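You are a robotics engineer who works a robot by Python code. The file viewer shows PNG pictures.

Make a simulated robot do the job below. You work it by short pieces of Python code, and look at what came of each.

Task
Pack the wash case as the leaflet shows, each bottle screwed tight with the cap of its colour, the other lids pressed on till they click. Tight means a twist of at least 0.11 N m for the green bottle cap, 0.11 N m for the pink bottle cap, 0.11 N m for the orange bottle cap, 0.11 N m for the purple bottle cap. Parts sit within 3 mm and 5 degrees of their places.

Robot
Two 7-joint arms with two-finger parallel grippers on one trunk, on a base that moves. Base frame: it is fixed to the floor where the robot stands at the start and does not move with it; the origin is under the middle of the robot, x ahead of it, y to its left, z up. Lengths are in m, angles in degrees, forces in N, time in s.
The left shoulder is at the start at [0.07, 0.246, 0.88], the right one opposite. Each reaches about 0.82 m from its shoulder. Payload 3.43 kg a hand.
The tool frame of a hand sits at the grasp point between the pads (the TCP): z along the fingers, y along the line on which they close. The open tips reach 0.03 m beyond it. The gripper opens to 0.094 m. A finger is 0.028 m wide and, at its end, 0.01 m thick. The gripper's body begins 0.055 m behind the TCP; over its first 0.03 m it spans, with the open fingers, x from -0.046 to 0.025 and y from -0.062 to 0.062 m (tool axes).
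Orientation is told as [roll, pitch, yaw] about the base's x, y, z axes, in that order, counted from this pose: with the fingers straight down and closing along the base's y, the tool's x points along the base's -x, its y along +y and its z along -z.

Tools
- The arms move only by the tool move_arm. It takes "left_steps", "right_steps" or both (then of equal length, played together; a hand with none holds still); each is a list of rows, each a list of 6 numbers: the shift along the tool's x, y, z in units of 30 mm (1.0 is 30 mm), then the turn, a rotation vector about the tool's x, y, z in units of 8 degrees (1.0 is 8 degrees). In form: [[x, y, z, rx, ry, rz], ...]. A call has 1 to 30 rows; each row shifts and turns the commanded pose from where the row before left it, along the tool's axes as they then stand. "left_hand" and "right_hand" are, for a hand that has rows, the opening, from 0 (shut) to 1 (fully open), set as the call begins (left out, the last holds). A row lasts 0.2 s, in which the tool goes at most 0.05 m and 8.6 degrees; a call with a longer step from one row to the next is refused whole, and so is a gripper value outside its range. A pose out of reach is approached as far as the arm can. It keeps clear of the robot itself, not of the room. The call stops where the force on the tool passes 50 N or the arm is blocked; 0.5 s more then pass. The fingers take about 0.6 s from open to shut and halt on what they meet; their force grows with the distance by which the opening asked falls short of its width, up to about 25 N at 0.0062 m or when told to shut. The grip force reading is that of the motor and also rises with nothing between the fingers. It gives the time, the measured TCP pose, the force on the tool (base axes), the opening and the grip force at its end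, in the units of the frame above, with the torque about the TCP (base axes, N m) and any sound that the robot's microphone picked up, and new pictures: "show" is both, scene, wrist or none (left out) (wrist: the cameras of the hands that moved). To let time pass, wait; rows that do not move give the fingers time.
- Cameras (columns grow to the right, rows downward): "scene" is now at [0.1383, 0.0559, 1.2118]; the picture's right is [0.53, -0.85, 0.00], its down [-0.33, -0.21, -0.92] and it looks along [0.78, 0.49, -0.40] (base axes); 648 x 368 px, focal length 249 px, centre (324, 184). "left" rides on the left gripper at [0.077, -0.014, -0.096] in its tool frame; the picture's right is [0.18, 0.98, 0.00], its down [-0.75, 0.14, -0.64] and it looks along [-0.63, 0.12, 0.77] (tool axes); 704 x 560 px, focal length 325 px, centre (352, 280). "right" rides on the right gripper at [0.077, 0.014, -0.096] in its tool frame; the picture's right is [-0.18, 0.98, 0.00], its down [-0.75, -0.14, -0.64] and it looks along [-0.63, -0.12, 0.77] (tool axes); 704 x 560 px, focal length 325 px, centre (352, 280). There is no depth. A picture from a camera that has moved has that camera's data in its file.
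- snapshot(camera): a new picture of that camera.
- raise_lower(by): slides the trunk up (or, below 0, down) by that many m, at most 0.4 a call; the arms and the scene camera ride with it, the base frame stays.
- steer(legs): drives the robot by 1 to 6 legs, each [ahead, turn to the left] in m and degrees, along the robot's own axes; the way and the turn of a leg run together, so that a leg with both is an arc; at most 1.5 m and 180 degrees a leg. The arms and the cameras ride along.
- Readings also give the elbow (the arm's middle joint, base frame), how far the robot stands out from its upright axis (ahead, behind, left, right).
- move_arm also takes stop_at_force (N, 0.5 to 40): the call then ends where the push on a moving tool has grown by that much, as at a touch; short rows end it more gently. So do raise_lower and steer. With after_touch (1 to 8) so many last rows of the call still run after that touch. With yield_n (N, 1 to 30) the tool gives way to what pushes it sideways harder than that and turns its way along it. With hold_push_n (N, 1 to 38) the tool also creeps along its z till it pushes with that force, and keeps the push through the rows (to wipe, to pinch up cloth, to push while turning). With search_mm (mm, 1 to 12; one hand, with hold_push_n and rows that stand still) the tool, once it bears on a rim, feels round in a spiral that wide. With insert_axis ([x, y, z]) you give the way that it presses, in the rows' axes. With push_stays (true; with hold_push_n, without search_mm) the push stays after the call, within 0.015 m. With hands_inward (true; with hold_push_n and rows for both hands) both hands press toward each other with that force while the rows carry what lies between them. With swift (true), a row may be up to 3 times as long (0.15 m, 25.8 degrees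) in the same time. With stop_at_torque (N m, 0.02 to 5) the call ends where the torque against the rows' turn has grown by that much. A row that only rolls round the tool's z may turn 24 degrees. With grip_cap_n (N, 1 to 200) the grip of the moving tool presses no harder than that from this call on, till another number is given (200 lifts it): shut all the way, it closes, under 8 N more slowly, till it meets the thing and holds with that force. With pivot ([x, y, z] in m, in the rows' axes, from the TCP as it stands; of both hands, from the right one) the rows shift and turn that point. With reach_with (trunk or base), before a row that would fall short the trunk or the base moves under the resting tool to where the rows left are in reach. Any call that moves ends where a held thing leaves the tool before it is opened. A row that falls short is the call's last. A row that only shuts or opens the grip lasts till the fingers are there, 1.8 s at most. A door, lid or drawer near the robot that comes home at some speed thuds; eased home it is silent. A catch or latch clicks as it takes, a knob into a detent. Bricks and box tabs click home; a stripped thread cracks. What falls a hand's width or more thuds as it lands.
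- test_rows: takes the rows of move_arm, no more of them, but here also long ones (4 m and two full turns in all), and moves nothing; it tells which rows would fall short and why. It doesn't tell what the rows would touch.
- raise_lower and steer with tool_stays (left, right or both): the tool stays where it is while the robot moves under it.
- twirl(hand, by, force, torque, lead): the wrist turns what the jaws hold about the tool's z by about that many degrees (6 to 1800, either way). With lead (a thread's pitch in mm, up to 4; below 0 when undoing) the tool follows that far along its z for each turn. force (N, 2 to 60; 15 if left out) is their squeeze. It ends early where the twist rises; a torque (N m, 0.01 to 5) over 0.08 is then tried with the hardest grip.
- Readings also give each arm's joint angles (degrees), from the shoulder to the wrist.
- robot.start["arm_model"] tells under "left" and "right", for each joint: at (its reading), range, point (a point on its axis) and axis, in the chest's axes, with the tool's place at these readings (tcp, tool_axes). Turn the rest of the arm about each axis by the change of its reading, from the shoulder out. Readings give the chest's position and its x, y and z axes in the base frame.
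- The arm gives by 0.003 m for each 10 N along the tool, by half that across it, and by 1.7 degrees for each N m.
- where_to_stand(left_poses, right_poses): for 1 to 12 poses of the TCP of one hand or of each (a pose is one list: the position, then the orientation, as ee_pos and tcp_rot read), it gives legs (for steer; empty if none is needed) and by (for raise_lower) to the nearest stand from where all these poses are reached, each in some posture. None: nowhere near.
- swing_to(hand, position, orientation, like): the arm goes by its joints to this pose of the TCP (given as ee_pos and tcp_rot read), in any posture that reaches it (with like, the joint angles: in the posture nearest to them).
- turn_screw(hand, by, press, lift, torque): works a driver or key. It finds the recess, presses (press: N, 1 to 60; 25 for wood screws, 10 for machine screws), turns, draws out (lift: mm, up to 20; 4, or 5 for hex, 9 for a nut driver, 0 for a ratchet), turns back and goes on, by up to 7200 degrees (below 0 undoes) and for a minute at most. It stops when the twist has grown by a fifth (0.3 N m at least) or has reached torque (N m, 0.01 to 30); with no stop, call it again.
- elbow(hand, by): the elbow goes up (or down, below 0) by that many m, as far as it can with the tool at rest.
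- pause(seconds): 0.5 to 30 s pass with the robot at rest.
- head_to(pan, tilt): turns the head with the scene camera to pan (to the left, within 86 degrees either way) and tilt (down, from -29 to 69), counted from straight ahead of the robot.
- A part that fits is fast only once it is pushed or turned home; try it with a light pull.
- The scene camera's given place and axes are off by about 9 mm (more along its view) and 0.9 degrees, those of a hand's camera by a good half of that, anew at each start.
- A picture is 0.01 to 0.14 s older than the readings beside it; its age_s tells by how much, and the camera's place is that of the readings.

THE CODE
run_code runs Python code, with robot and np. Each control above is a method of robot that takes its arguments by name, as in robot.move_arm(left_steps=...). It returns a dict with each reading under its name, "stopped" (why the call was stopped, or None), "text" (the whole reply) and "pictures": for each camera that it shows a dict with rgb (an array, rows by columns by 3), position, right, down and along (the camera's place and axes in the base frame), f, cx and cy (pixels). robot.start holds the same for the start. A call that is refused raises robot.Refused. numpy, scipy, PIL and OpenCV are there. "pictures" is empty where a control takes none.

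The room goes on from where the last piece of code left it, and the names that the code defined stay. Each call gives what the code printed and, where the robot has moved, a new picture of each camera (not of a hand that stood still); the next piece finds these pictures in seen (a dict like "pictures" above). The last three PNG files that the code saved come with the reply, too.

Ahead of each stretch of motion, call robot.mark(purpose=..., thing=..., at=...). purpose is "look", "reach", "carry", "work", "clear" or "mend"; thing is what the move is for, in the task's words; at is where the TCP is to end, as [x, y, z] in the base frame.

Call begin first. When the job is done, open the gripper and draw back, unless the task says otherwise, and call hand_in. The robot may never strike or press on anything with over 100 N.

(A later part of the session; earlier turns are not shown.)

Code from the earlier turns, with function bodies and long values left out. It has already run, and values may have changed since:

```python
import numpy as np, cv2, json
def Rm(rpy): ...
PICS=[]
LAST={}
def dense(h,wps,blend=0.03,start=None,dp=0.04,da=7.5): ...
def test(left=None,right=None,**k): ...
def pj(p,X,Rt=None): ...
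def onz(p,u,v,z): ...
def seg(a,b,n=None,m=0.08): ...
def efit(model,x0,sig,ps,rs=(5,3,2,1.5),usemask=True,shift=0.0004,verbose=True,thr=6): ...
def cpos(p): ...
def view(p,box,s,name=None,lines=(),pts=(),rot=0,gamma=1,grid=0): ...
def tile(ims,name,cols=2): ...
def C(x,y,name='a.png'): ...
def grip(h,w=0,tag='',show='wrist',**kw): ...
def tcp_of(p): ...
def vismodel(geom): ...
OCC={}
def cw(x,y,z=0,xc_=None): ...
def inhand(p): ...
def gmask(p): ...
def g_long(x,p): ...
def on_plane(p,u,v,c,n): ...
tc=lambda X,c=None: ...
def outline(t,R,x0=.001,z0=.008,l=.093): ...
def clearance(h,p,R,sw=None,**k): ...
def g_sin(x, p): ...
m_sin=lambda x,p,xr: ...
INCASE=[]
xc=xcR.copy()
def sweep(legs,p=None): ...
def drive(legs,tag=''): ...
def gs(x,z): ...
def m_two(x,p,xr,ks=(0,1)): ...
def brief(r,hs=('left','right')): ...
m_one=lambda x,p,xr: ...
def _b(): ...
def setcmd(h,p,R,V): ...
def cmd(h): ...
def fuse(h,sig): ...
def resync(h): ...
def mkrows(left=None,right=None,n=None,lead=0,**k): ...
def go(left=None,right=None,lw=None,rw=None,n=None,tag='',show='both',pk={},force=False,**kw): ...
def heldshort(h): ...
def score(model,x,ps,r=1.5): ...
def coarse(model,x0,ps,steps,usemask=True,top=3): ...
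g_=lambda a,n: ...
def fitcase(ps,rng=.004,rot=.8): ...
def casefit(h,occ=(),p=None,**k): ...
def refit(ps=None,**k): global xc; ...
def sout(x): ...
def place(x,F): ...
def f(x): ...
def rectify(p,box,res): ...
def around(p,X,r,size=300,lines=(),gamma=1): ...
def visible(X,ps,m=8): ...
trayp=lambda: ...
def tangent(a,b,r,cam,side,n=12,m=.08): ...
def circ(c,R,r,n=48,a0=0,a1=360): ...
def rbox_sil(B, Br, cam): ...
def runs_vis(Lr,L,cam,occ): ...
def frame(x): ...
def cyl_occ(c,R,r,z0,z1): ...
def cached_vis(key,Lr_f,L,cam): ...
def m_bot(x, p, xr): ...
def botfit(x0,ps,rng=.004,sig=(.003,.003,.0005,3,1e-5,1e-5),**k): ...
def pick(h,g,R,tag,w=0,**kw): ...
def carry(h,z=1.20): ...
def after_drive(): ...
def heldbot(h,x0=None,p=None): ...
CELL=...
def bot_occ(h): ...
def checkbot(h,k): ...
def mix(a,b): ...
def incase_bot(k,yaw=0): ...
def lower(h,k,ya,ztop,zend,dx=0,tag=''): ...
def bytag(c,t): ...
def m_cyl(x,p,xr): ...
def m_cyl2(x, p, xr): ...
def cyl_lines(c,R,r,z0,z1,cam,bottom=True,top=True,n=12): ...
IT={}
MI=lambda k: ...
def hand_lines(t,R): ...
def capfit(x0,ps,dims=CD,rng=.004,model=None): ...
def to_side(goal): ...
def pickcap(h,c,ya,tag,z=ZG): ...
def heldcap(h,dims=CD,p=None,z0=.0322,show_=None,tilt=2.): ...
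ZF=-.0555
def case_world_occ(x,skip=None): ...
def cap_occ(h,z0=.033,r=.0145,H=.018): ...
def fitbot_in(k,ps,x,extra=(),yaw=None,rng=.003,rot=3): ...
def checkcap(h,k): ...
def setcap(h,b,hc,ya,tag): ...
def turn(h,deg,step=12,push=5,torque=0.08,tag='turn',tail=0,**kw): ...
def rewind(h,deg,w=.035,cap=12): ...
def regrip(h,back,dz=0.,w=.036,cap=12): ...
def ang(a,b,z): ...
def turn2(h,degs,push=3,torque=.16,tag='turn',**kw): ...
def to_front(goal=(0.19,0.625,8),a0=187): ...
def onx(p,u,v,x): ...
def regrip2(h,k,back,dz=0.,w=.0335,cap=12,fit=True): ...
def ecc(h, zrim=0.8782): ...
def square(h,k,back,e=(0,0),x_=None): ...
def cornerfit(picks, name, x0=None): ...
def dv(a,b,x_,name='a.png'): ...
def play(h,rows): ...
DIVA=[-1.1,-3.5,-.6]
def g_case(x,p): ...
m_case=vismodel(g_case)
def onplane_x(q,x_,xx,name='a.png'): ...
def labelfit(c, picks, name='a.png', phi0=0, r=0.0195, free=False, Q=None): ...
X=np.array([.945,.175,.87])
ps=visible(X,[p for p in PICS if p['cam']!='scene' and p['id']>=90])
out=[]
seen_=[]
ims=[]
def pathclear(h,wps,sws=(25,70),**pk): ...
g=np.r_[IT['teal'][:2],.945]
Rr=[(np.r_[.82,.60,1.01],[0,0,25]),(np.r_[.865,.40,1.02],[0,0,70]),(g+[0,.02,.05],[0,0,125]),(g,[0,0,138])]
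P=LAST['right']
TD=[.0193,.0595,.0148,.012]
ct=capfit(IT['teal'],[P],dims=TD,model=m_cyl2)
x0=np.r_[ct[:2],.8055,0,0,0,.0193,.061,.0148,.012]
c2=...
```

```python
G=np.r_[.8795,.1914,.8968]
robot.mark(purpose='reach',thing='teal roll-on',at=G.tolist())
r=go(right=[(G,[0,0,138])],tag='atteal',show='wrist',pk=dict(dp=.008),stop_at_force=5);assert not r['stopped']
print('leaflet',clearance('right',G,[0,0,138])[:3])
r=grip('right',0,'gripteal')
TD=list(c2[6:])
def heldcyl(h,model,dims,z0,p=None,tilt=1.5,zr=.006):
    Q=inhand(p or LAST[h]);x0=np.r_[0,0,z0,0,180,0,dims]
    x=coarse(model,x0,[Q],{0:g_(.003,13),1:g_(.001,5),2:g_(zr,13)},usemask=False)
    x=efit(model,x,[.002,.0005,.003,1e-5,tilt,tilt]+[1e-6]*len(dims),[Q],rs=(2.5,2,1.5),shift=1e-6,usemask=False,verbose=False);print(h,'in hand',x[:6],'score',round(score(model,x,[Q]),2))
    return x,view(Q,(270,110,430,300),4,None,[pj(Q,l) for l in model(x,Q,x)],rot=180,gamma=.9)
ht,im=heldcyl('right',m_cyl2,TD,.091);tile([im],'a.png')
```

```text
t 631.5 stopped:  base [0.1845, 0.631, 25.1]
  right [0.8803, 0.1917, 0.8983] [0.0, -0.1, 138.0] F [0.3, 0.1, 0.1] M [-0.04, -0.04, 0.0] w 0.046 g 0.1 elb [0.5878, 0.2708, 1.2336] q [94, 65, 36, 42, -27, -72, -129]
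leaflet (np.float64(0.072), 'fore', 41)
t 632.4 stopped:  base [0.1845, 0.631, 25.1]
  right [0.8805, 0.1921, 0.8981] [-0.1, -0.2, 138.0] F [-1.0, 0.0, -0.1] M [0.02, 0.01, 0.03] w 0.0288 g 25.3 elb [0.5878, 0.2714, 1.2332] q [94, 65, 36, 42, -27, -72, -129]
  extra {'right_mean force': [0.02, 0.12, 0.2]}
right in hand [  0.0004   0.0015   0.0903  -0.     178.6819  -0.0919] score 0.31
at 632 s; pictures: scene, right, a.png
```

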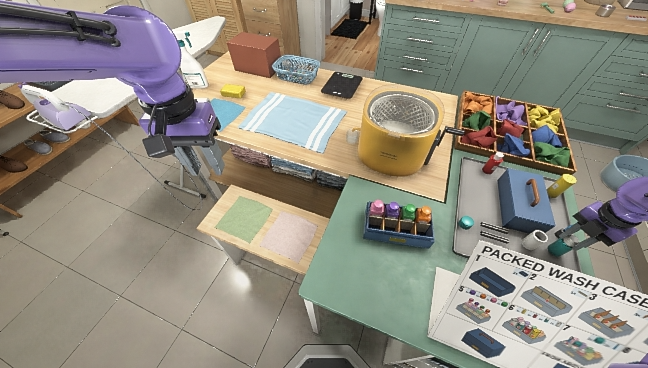

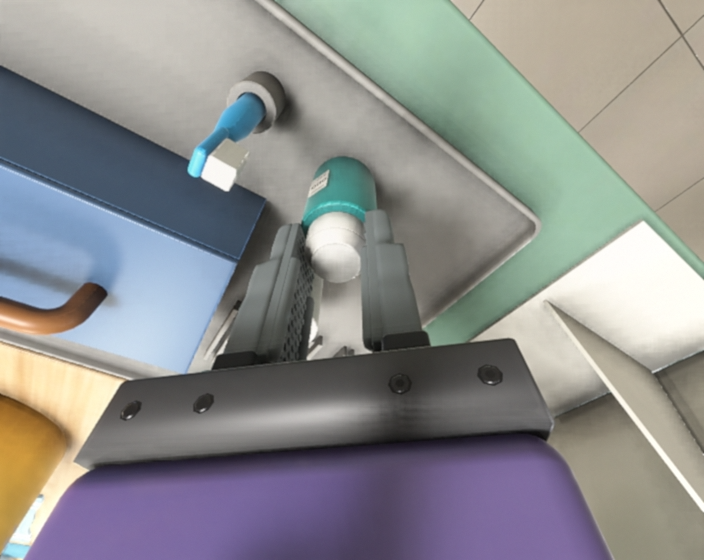

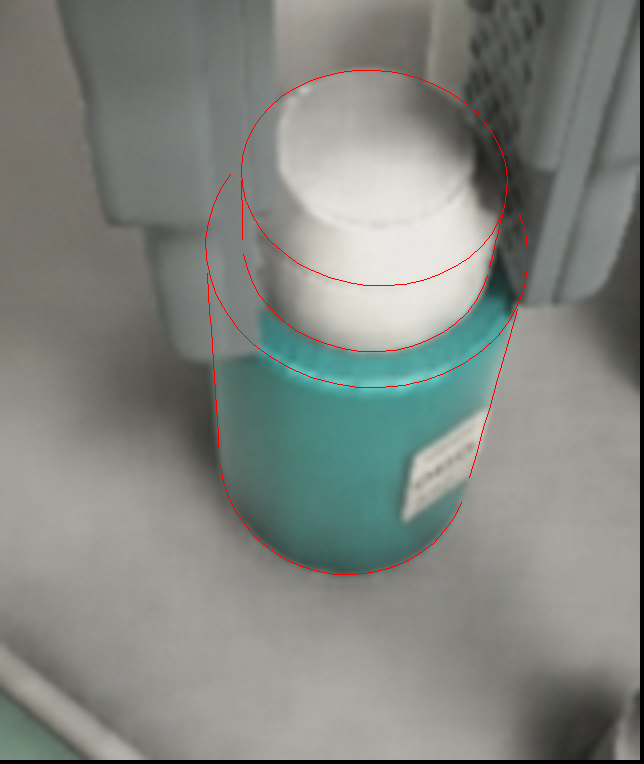

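```python
xc[:4]=[.7520,.6498,.8596,15.75]
ya=138+(xc[3]+180+18-360);print('final yaw',ya)
hv=cw(*CELL['teal'],.0925+.012)
Rr=[(G+[0,0,.09],[0,0,136]),(np.r_[.865,.40,1.03],[0,0,85]),(np.r_[.82,.61,1.03],[0,0,30]),(hv+[.012,0,.055],[0,0,ya+4]),(hv,[0,0,ya])]
pathclear('right',Rr)
robot.mark(purpose='carry',thing='teal roll-on',at=hv.tolist())
r=go(right=Rr,tag='hoverteal')
P=LAST['right'];t,R=tcp_of(P)
def held_cyl_occ(h,z0,r,H): t,R=tcp_of(LAST[h]);return [('cyl',t+R@[0,0,z0-H/2],R,(r,H))]
ht,im=heldcyl('right',m_cyl2,TD,.091);x=casefit('right',held_cyl_occ('right',.092,.02,.08))
print('bottom in case',tc(t+R@ht[:3],x)*1e3)
tile([im,view(P,(130,20,480,300),2.2,None,[pj(P,l) for l in m_case(x,P,x)],rot=180,gamma=.8)],'a.png')
```

```text
final yaw -8.25
[(0.051, 'fore'), (0.116, 'fore'), (0.135, 'hand'), (0.138, 'hand'), (0.136, 'hand'), (0.112, 'cam'), (0.1, 'cam'), (0.118, 'cam'), (0.107, 'hand')]
t 637.8 stopped:  base [0.1845, 0.631, 25.1]
  right [0.7225, 0.6682, 0.9613] [0.1, 0.1, -8.0] F [-0.3, -0.1, -0.1] M [0.02, 0.03, -0.03] w 0.0288 g 24.9 elb [0.5904, 0.4989, 1.409] q [130, 12, 16, 101, -24, -42, 75]
right in hand [  0.0009   0.0015   0.0898  -0.     179.0588  -0.3581] score 0.35
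case [ 0.7524  0.6507  0.8598 15.7456] score 0.57 tcp in case [-24.0563  24.1011 102.2351] cmd [-24.3715  23.4849 103.4014] rot rel [  0.1193   0.1213 -23.7599]
bottom in case [-24.3634  26.0589  12.4286]
at 638 s; pictures: scene, right, a.png
```

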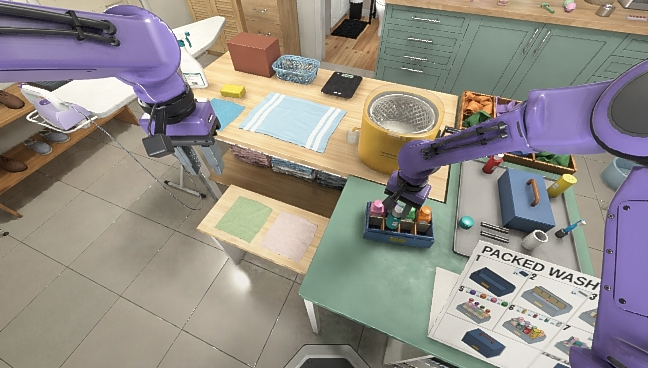

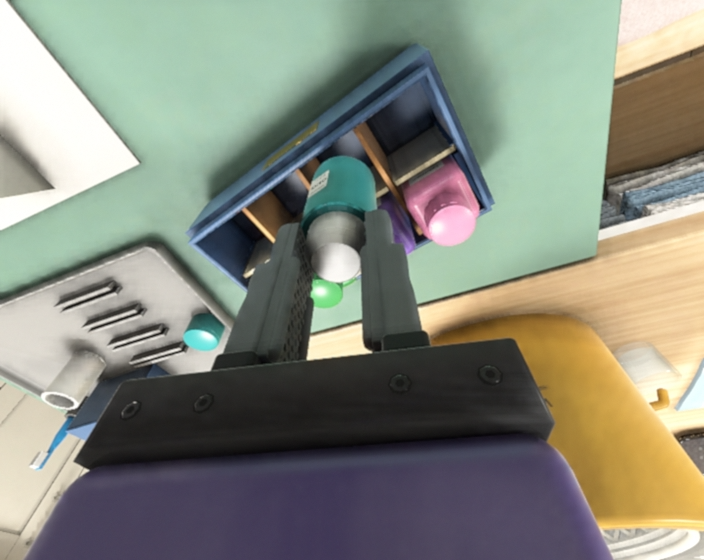

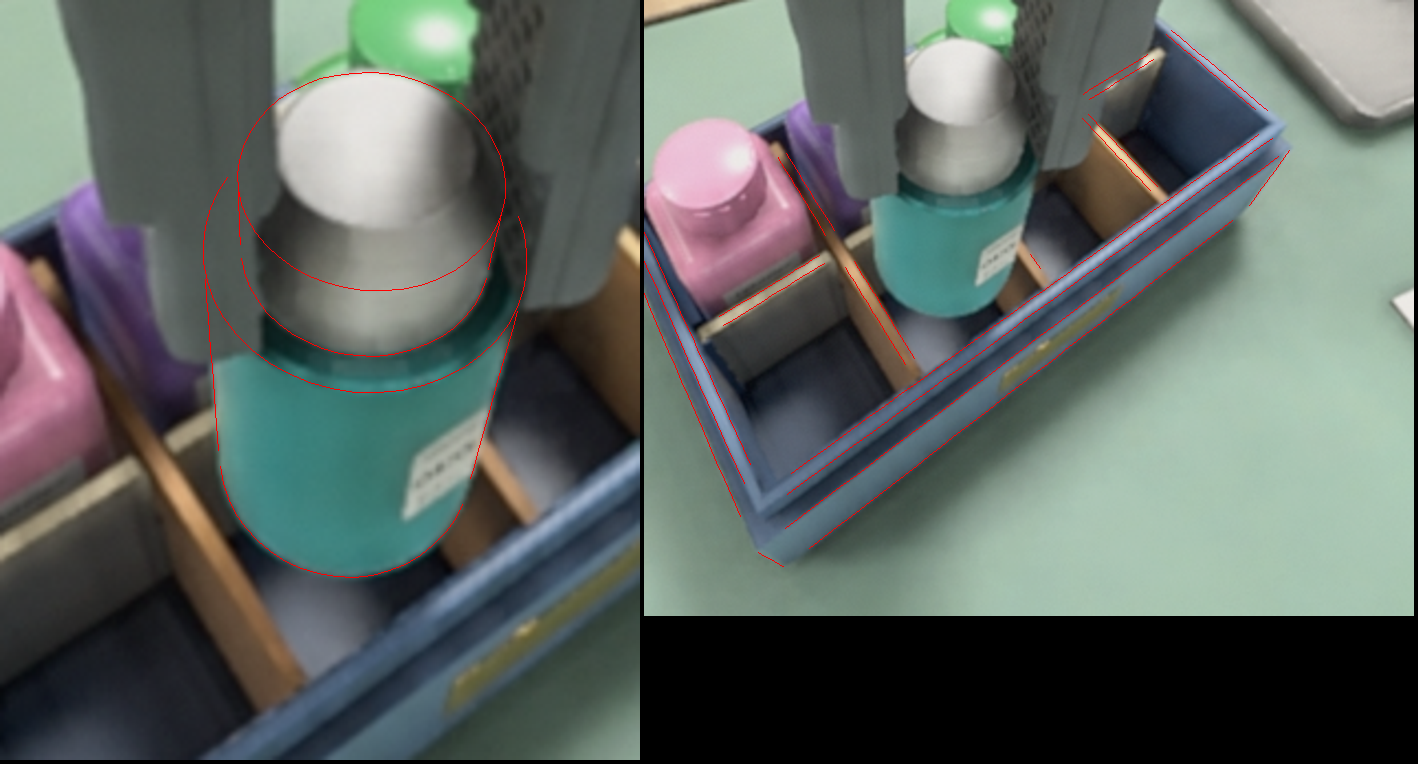

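```python
xm=mix(xc,x);R=Rm([0,0,ya]);off=R@[.0003,.0008,0];zb=.0928
W=[(cw(-.024,.0240,zb-.012,xm)-off,R),(cw(-.024,.0212,zb-.026,xm)-off,R),(cw(-.024,.0212,zb-.032,xm)-off,R),(cw(-.024,.0237,zb-.046,xm)-off,R),(cw(-.024,.0237,zb-.061,xm)-off,R)]
robot.mark(purpose='carry',thing='teal roll-on',at=cw(-.024,.0237,zb+ZF,xm).tolist())
r=go(right=W,tag='insteal',stop_at_force=3.5,pk=dict(dp=.005,blend=0))
P=LAST['right'];t,R=tcp_of(P);x=casefit('right',held_cyl_occ('right',.092,.02,.08))
view(P,(110,0,520,330),3,'a.png',[pj(P,l) for l in m_case(x,P,x)],rot=180,gamma=.8)
```

```text
t 641.6 stopped: stopped in row 17 (right hand): the force on the tool changed by as much as was asked; the base [0.1845, 0.631, 25.1]
  right [0.7236, 0.6662, 0.8976] [0.0, 0.1, -8.5] F [-1.0, -0.6, 0.6] M [-0.05, 0.04, -0.04] w 0.0288 g 25.0 elb [0.6082, 0.5152, 1.3625] q [120, 10, 15, 96, -27, -35, 74]
case [ 0.7518  0.6507  0.8598 15.705 ] score 0.42 tcp in case [-22.3422  21.4849  37.9697] cmd [-22.6836  21.67    37.9741] rot rel [ -0.0178   0.2229 -24.2333]
at 642 s; pictures: scene, right, a.png
```

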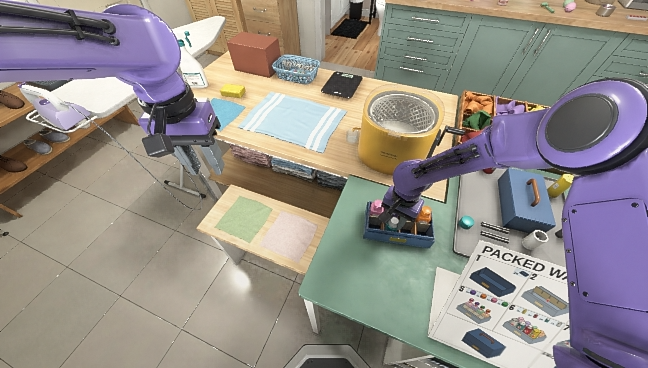

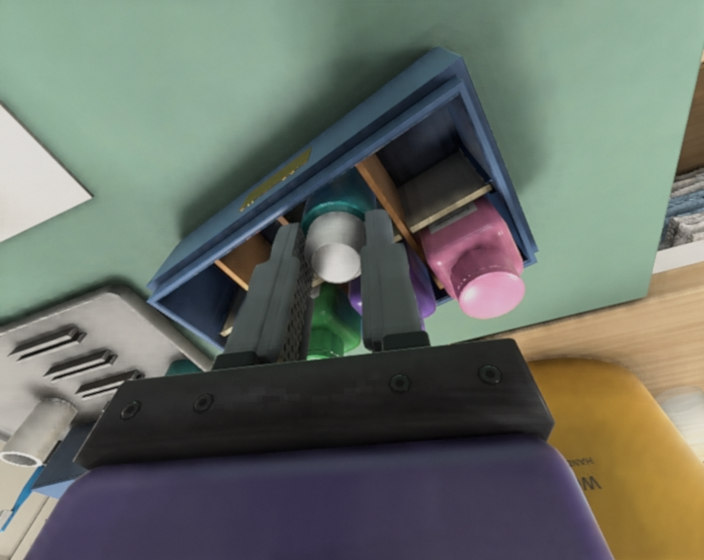

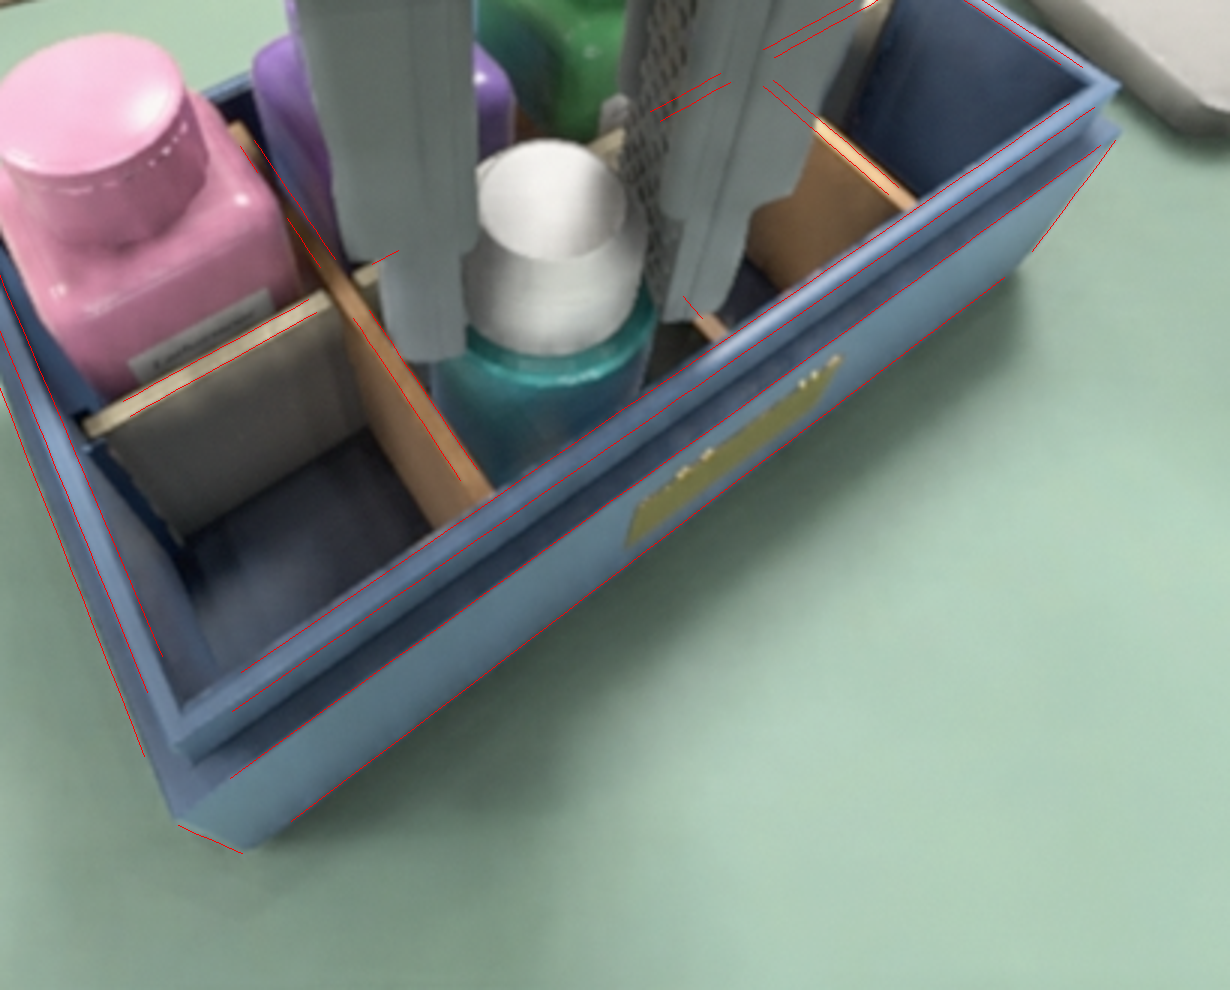

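```python
ht,im=heldcyl('right',m_cyl2,TD,.0925,zr=.002);tile([im],'b.png')
top=t+R@(ht[:3]+[0,0,-.06]);print('shoulder centre in case',tc(top,x)*1e3)
for q in((430,425),(345,285),(712,330),(850,150),(900,195)): print(q,tc(onz(*C(*q),x[2]-.006),x)*1e3)
for q in((170,748),(1120,88)): print(q,tc(onz(*C(*q),x[2]),x)*1e3)
def circ(qs,z,x_,name='a.png'):
    A=np.array([tc(onz(*C(*q,name),x_[2]+z),x_)[:2] for q in qs]);M=np.c_[2*A,np.ones(len(A))];s=np.linalg.lstsq(M,(A**2).sum(1),rcond=None)[0];return s[:2]*1e3,np.sqrt(s[2]+s[:2]@s[:2])*1e3
print('neck base',circ([(468,310),(500,341),(555,354),(610,341),(638,305)],.004,x))
print('top',circ([(479,205),(552,141),(626,200),(553,258)],.026,x))
```

```text
right in hand [ -0.0007   0.0005   0.09     0.     179.9637  -1.7253] score 0.22
shoulder centre in case [-21.598   21.6425   7.9788]
(430, 425) [-29.6602  48.7332  -6.    ]
(345, 285) [ 0.5642 47.2733 -6.    ]
(712, 330) [-42.3206   0.7296  -6.    ]
(850, 150) [-28.1674 -48.4188  -6.    ]
(900, 195) [-41.1064 -47.812   -6.    ]
(170, 748) [-49.5392  98.3707   0.    ]
(1120, 88) [-49.9494 -99.3202   0.    ]
neck base (array([-22.53  ,  20.3327]), np.float64(15.193656510644237))
top (array([-23.1652,  21.7041]), np.float64(10.69936112639586))
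at 642 s; pictures: b.png
```

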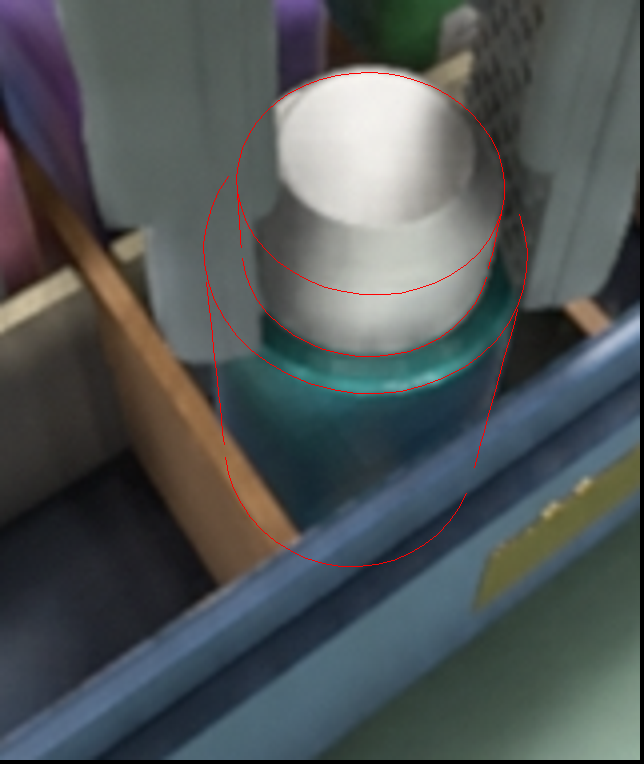

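```python
robot.mark(purpose='clear',thing='teal roll-on',at=t.tolist())
grip('right',.036,'openteal',show='none')
INCASE+=[('cyl',np.array([-.023,.0225,-.026]),np.eye(3),(.0195,.059)),('cyl',np.array([-.023,.0225,.014]),np.eye(3),(.015,.022))];DIVA[1]=-2.;m_case=vismodel(g_case)
t,R=cmd('right');g=np.r_[IT['tube'][:2],.935]
Rr=[(t+[0,0,.065],R),(np.r_[.82,.61,.995],[0,0,-2]),(np.r_[.865,.42,.995],[0,0,5]),(g+[0,.02,.035],[0,0,10]),(g,[0,0,10])]
pathclear('right',Rr,sws=(15,45))
robot.mark(purpose='reach',thing='white tube',at=g.tolist())
r=go(right=Rr[:1],tag='upteal',show='none') if False else None
r=go(right=Rr,tag='pretube')
P=LAST['right'];OCC[P['id']]=[]
cu=capfit(IT['tube'],[P],dims=[.019,.058])
tile([around(P,cu[:3]+[0,0,.035],.06,900,[pj(P,l) for l in m_cyl(cu,P,cu)],gamma=1.1)],'a.png')
```

```text
t 642.2 stopped:  base [0.1845, 0.631, 25.1]
  right [0.7234, 0.6665, 0.8974] [-0.4, -0.2, -8.4] F [0.0, -0.3, -0.7] M [0.0, -0.01, 0.0] w 0.0359 g 0.0 elb [0.6052, 0.5201, 1.3647] q [120, 9, 14, 96, -28, -35, 75]
  extra {'right_mean force': [-0.12, 0.22, -0.03]}
Traceback (most recent call last):
  File "code160", line 6, in <module>
    pathclear('right',Rr,sws=(15,45))
    ~~~~~~~~~^^^^^^^^^^^^^^^^^^^^^^^^
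  File "code153", line 12, in pathclear
    for i in range(0,801,100): o.append(min(clearance(h,X[i],sl(L*i/800).as_matrix(),sw=s)[:2] for s in sws))
                                        ~~~^^^^^^^^^^^^^^^^^^^^^^^^^^^^^^^^^^^^^^^^^^^^^^^^^^^^^^^^^^^^^^^^^
  File "code153", line 12, in <genexpr>
    for i in range(0,801,100): o.append(min(clearance(h,X[i],sl(L*i/800).as_matrix(),sw=s)[:2] for s in sws))
                                                             ~~^^^^^^^^^
ValueError: Interpolation times must be within the range [0.0, 13.822659494902727], both inclusive.
at 642 s; pictures: scene, right
```

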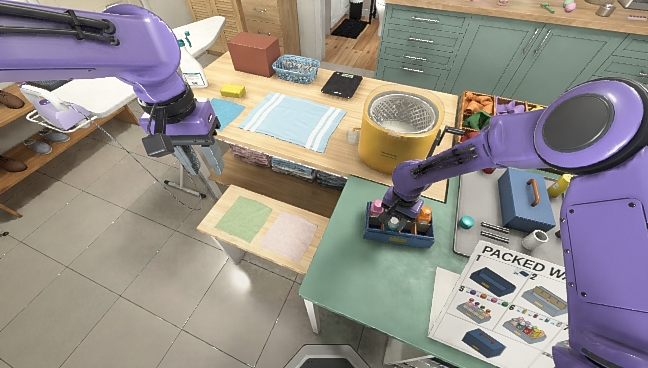

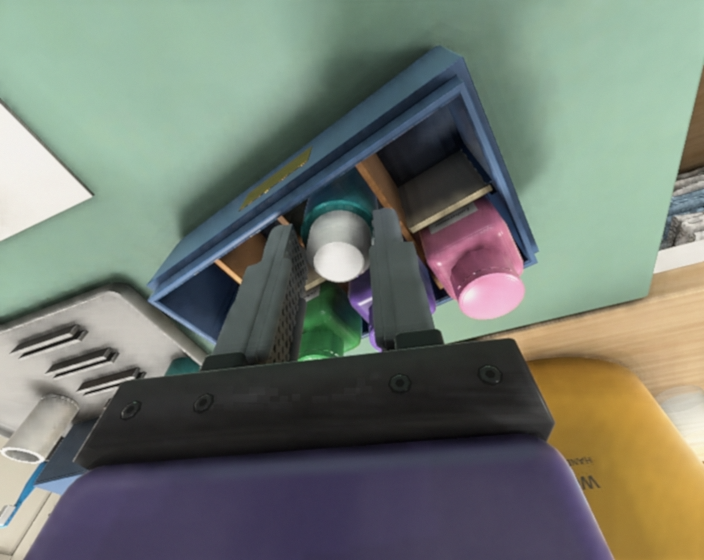

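```python
def pathclear(h,wps,sws=(25,70),**pk):
    X,sl,L,_=dense(h,wps,start=cmd(h),**pk);o=[]
    for i in range(0,801,100): o.append(min(clearance(h,X[i],sl(L*i/800*.999999).as_matrix(),sw=s)[:2] for s in sws))
    print([(float(a),b) for a,b in o]);assert min(a for a,b in o)>.03
pathclear('right',Rr,sws=(15,45))
robot.mark(purpose='reach',thing='white tube',at=g.tolist())
r=go(right=Rr,tag='pretube')
P=LAST['right'];OCC[P['id']]=[]
cu=capfit(IT['tube'],[P],dims=[.019,.058])
tile([around(P,cu[:3]+[0,0,.035],.06,900,[pj(P,l) for l in m_cyl(cu,P,cu)],gamma=1.1)],'a.png')
```

```text
[(0.095, 'fore'), (0.108, 'hand'), (0.111, 'cam'), (0.095, 'cam'), (0.081, 'cam'), (0.093, 'cam'), (0.095, 'cam'), (0.091, 'cam'), (0.09, 'cam')]
t 645.9 stopped:  base [0.1845, 0.631, 25.1]
  right [0.8679, 0.2645, 0.9369] [-0.3, -0.4, 10.3] F [0.1, -0.5, 0.0] M [-0.02, 0.0, -0.01] w 0.0359 g 0.0 elb [0.58, 0.2687, 1.3046] q [125, 62, 8, 66, -31, -64, 11]
Traceback (most recent call last):
  File "code84", line 6, in m_cyl
    return cached_vis(('cyl',p['id'],tuple(xr),len(OCC.get(p['id'],[]))),ref,lines(x),cam)
                                                                             ~~~~~^^^
  File "code84", line 4, in lines
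    def lines(x): c,R=frame(x);return cyl_lines(c,R,x[6],0,x[7],cam)
                                      ~~~~~~~~~^^^^^^^^^^^^^^^^^^^^^
  File "code85", line 4, in cyl_lines
    return [tangent(a,b,r,cam,s,n) for s in(-1,1)]+([circ(b,R,r)] if top else [])+([circ(a,R,r)] if bottom else [])
                                                     ~~~~^^^^^^^
  File "code159", line 6, in circ
    A=np.array([tc(onz(*C(*q,name),x_[2]+z),x_)[:2] for q in qs]);M=np.c_[2*A,np.ones(len(A))];s=np.linalg.lstsq(M,(A**2).sum(1),rcond=None)[0];return s[:2]*1e3,np.sqrt(s[2]+s[:2]@s[:2])*1e3
                        ~^^^^^^^^^
TypeError: Value after * must be an iterable, not numpy.float64
at 646 s; pictures: scene, right
```

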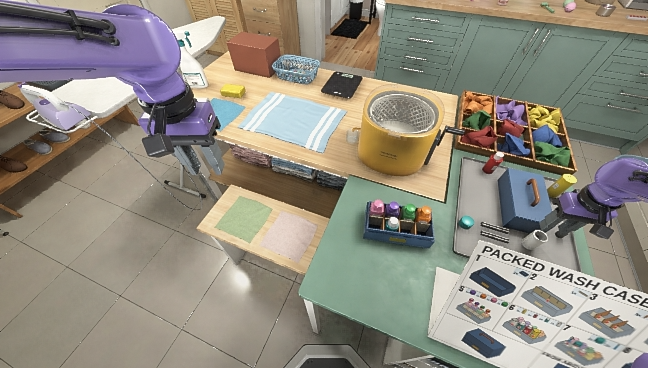

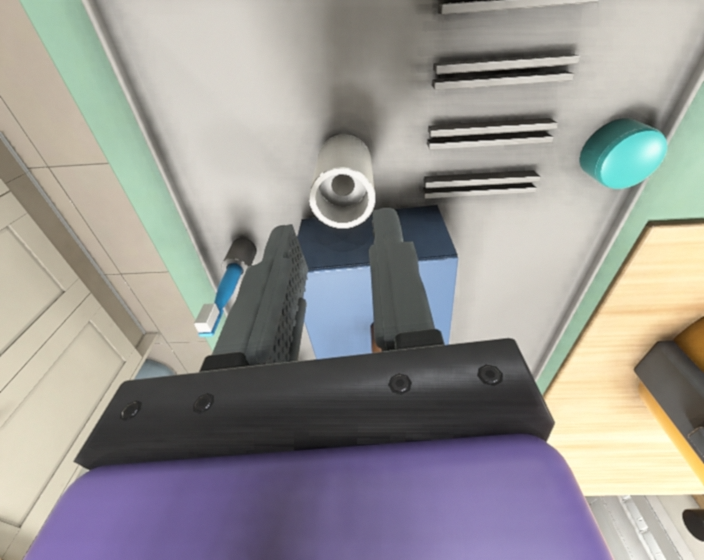

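```python
import linecache,re,collections
defs=collections.defaultdict(list)
for k_,v_ in linecache.cache.items():
    if k_.startswith('code') and len(v_)>2:
        for l_ in v_[2]:
            m_=re.match(r'def (\w+)',l_)
            if m_: defs[m_.group(1)].append((k_,l_.rstrip()))
for n_,v_ in defs.items():
    ks=[int(re.sub(r'\D','',a)) for a,_ in v_]
    if len(v_)>1 and max(ks)>=130 and min(ks)<130: print(n_,[(a,b[:200]) for a,b in v_])
print(len(defs))
```

```text
g_case [('code31', 'def g_case(x,p):'), ('code42', 'def g_case(x,p):'), ('code72', 'def g_case(x,p):'), ('code139', 'def g_case(x,p):'), ('code146', 'def g_case(x,p):')]
circ [('code65', 'def circ(c,R,r,n=48,a0=0,a1=360):'), ('code159', "def circ(qs,z,x_,name='a.png'):")]
155
at 646 s; pictures: none, as the robot has not moved
```

```python
circfit=circ
src=linecache.cache['code65'][2];i0=[i for i,l in enumerate(src) if l.startswith('def circ(')][0];i1=i0+1
while i1<len(src) and src[i1].startswith((' ','\t')): i1+=1
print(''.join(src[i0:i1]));exec(''.join(src[i0:i1]),globals())
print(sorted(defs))
cu=capfit(IT['tube'],[P],dims=[.019,.058])
tile([around(P,cu[:3]+[0,0,.035],.05,900,[pj(P,l) for l in m_cyl(cu,P,cu)],gamma=1.3)],'a.png')
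```

```text
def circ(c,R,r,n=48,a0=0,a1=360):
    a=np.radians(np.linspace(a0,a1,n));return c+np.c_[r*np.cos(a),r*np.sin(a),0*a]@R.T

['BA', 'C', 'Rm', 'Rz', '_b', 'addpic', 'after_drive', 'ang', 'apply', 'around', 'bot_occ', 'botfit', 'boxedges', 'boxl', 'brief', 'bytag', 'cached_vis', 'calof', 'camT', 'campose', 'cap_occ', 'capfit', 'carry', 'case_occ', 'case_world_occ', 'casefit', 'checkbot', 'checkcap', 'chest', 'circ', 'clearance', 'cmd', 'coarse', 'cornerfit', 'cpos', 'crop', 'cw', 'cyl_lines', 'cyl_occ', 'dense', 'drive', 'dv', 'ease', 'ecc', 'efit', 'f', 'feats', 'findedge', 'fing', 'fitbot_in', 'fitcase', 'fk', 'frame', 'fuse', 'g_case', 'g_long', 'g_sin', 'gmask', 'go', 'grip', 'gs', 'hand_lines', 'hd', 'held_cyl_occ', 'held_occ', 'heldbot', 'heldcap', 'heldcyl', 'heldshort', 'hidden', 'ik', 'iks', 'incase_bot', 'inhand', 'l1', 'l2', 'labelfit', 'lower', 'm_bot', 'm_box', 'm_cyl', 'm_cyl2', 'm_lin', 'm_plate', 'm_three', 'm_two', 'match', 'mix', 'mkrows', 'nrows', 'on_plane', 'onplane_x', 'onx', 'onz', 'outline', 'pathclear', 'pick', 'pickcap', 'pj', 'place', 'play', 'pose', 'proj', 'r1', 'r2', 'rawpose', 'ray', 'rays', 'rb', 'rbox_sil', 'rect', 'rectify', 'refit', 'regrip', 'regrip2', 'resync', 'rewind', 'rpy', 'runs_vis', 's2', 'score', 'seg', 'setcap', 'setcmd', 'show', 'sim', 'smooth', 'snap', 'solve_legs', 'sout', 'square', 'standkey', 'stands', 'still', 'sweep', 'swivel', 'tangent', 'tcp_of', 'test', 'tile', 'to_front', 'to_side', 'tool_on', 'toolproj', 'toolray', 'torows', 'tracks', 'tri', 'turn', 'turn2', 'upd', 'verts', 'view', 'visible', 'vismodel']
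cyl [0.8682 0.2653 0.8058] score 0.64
at 646 s; pictures: a.png
```

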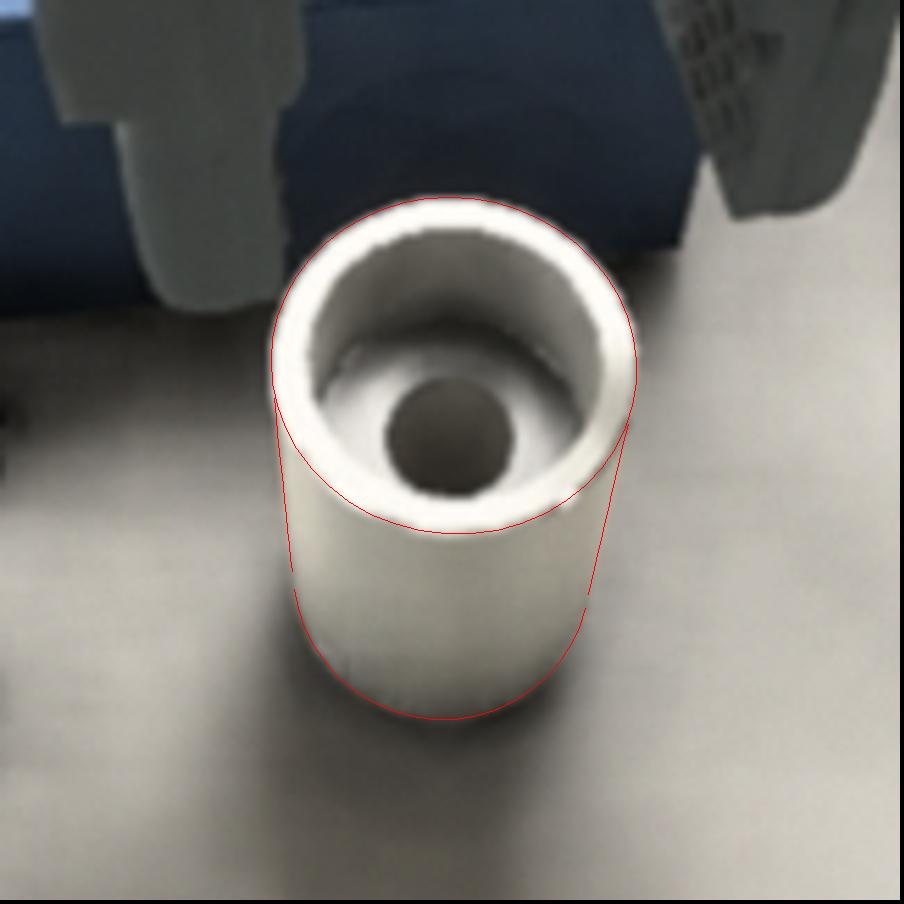

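```python
G=np.r_[cu[:2],.8832]
robot.mark(purpose='reach',thing='white tube',at=G.tolist())
r=go(right=[(G,[0,0,10])],rw=.052,tag='attube',show='wrist',pk=dict(dp=.008),stop_at_force=5);assert not r['stopped']
r=grip('right',0,'griptube')
UD=[.019,.058];zb=tcp_of(LAST['right'])[0][2]-.8057;print(zb)
hu,im=heldcyl('right',m_cyl,UD,zb,zr=.002);tile([im],'a.png')
```

```text
t 648.6 stopped:  base [0.1845, 0.631, 25.1]
  right [0.8681, 0.2664, 0.8849] [-0.2, -0.5, 9.8] F [-1.1, -0.1, 0.3] M [0.02, 0.0, 0.06] w 0.0519 g 0.0 elb [0.5959, 0.2818, 1.2765] q [111, 60, 14, 61, -27, -58, 6]
t 649.8 stopped:  base [0.1845, 0.631, 25.1]
  right [0.8676, 0.2664, 0.8834] [-0.2, -0.5, 9.8] F [-0.2, 0.7, -0.3] M [-0.02, -0.01, 0.0] w 0.0357 g 25.2 elb [0.5959, 0.2818, 1.2765] q [110, 60, 14, 61, -27, -58, 6]
  extra {'right_mean force': [-0.1, -0.17, -0.02]}
0.07833638995721148
right in hand [  0.0005   0.0003   0.0782  -0.     179.9158   0.4375] score 0.45
at 650 s; pictures: scene, right, a.png
```

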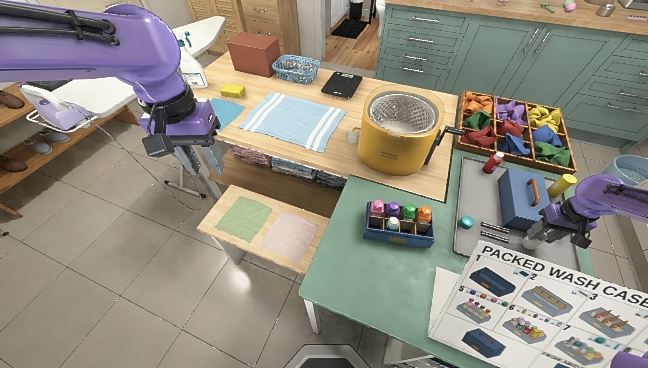

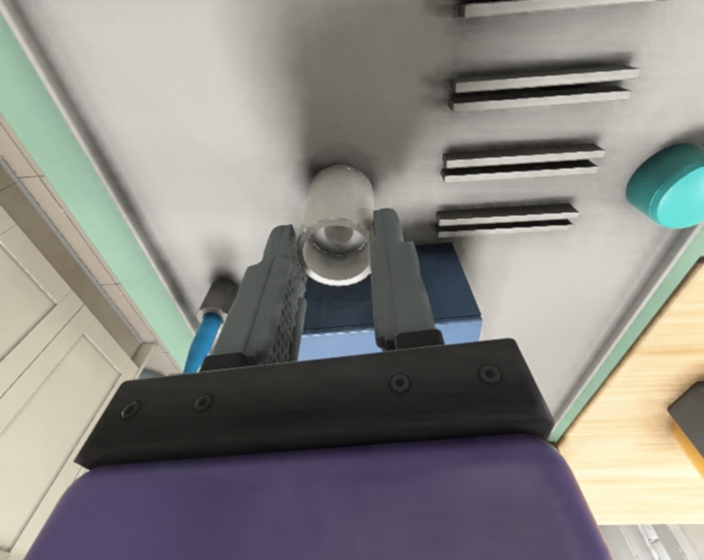

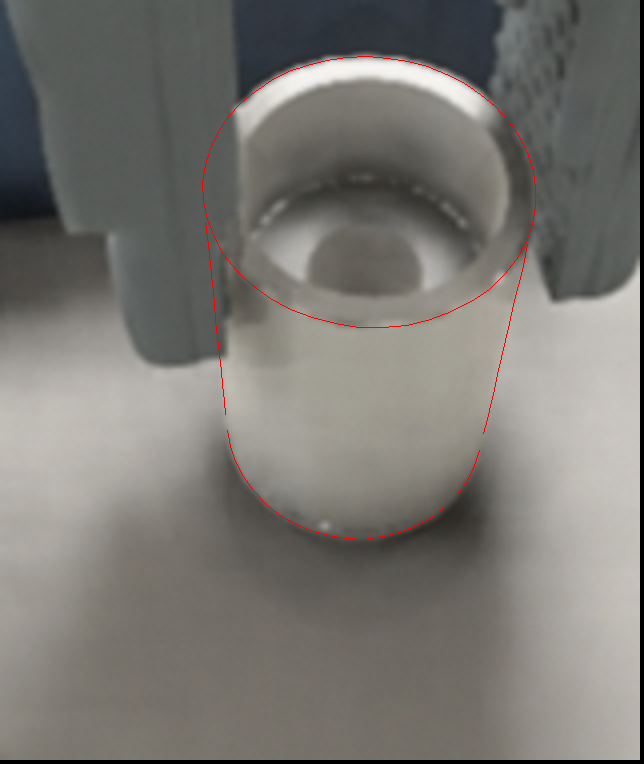

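```python
ya=15.75;hv=cw(*CELL['tube'],.0783+.012)
Rr=[(G+[0,0,.07],[0,0,10]),(np.r_[.862,.42,1.005],[0,0,12]),(np.r_[.81,.64,1.01],[0,0,14]),(hv+[.012,0,.055],[0,0,ya]),(hv,[0,0,ya])]
pathclear('right',Rr,sws=(15,45))
robot.mark(purpose='carry',thing='white tube',at=hv.tolist())
r=go(right=Rr,tag='hovertube',pk=dict(dp=.032))
P=LAST['right'];t,R=tcp_of(P)
hu,im=heldcyl('right',m_cyl,UD,.079,zr=.005);x=casefit('right',held_cyl_occ('right',hu[2],.0195,.058))
print('bottom in case',tc(t+R@hu[:3],x)*1e3)
tile([im,view(P,(130,20,480,300),2.2,None,[pj(P,l) for l in m_case(x,P,x)],rot=180,gamma=.8)],'a.png')
```

```text
[(0.076, 'fore'), (0.089, 'cam'), (0.092, 'cam'), (0.098, 'cam'), (0.086, 'cam'), (0.086, 'cam'), (0.116, 'cam'), (0.143, 'cam'), (0.148, 'fore')]
t 654.7 stopped:  base [0.1845, 0.631, 25.1]
  right [0.7092, 0.7129, 0.9508] [0.1, 0.1, 15.7] F [0.1, 0.0, 0.0] M [-0.01, 0.0, 0.01] w 0.0357 g 24.6 elb [0.597, 0.5187, 1.3864] q [125, 9, 23, 97, -28, -45, 61]
right in hand [  0.0008   0.0003   0.0782   0.     179.5358   0.6166] score 0.54
case [ 0.7518  0.6503  0.86   15.7391] score 0.59 tcp in case [-24.5211  71.5491  91.293 ] cmd [-24.2101  71.526   90.5047] rot rel [ 0.1389  0.1106 -0.1323]
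bottom in case [-25.4749  72.0645  13.1067]
at 655 s; pictures: scene, right, a.png
```

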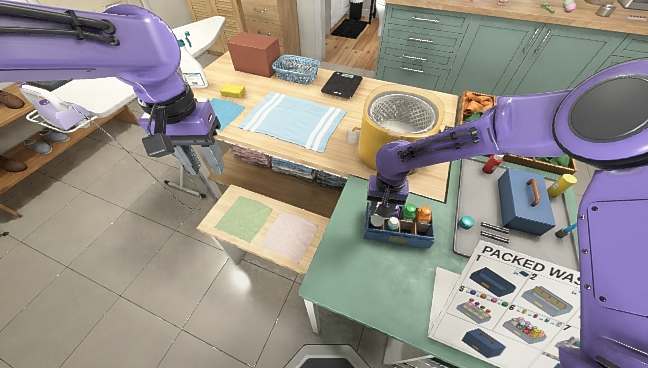

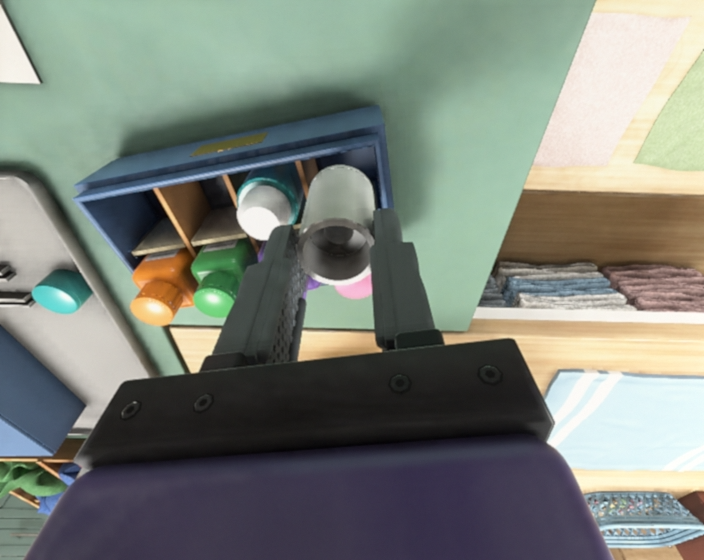

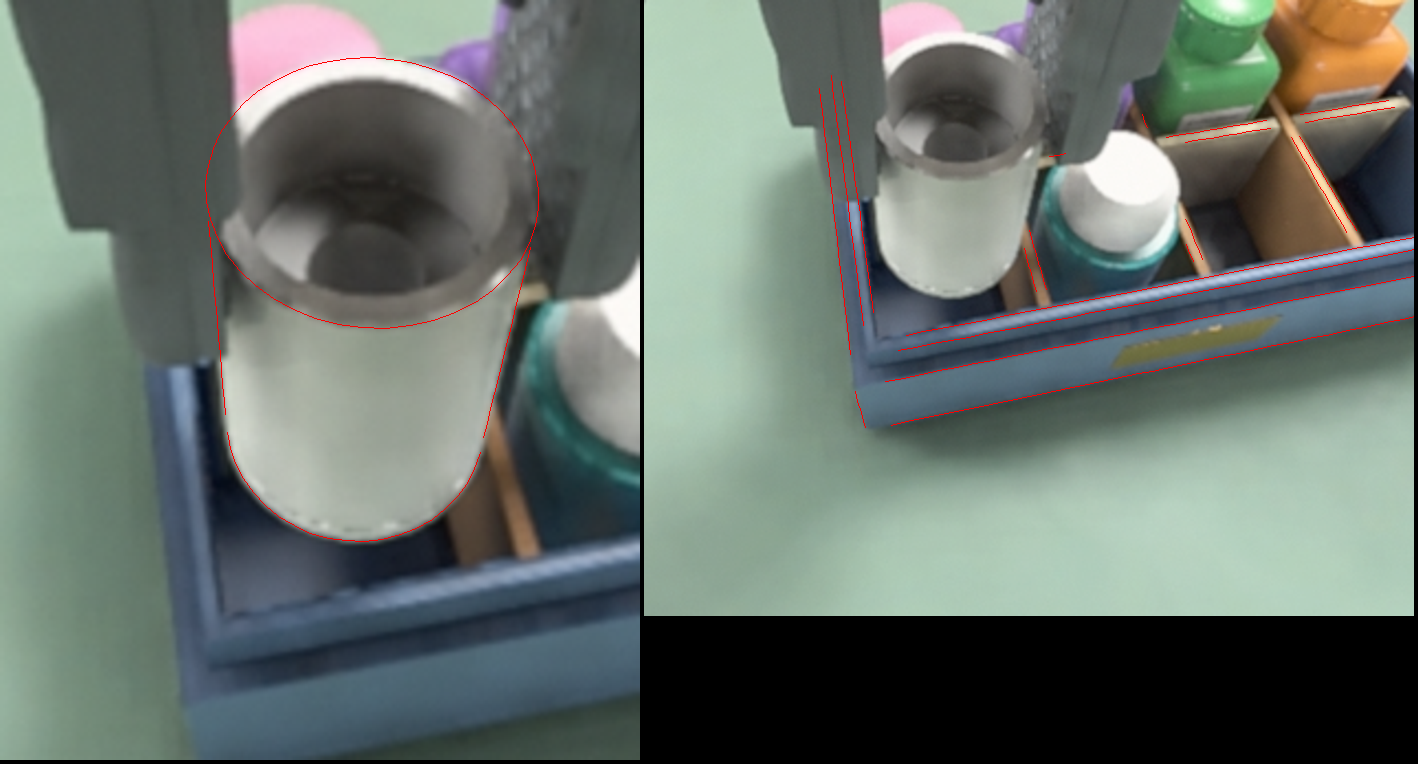

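```python
xm=mix(xc,x);R=Rm([0,0,ya]);off=R@[.0006,.0003,0]
W=[(cw(-.024,.0722,.075,xm)-off,R),(cw(-.024,.0722,.0312,xm)-off,R)]
robot.mark(purpose='carry',thing='white tube',at=W[-1][0].tolist())
r=go(right=W,tag='instube',stop_at_force=3,pk=dict(dp=.005,blend=0))
P=LAST['right'];t,R=tcp_of(P);hu,im=heldcyl('right',m_cyl,UD,.0782,zr=.002);x=casefit('right',held_cyl_occ('right',.0782,.0195,.058))
print('top, bottom in case',tc(t+R@[.0005,.0003,.02],x)*1e3,tc(t+R@[.0006,.0003,.0782],x)*1e3)
view(P,(110,60,460,330),3.6,'a.png',[pj(P,l) for l in m_case(x,P,x)],rot=180,gamma=.8)
```

```text
t 657.8 stopped:  base [0.1845, 0.631, 25.1]
  right [0.7102, 0.7119, 0.8921] [0.1, 0.1, 15.7] F [-0.4, -0.7, 0.3] M [0.04, 0.0, 0.01] w 0.0357 g 24.4 elb [0.6086, 0.5323, 1.3477] q [116, 7, 21, 92, -32, -39, 60]
right in hand [ -0.0028  -0.0013   0.0815   0.     180.5539  -0.0773] score 0.35
case [ 0.7523  0.6492  0.8599 15.7145] score 0.46 tcp in case [-23.6589  71.5313  32.5677] cmd [-23.6483  71.8707  32.1511] rot rel [ 0.1063  0.1464 -0.0961]
top, bottom in case [-24.2094  71.8693  12.5696] [-24.4579  71.9776 -45.6298]
at 658 s; pictures: scene, right, a.png
```

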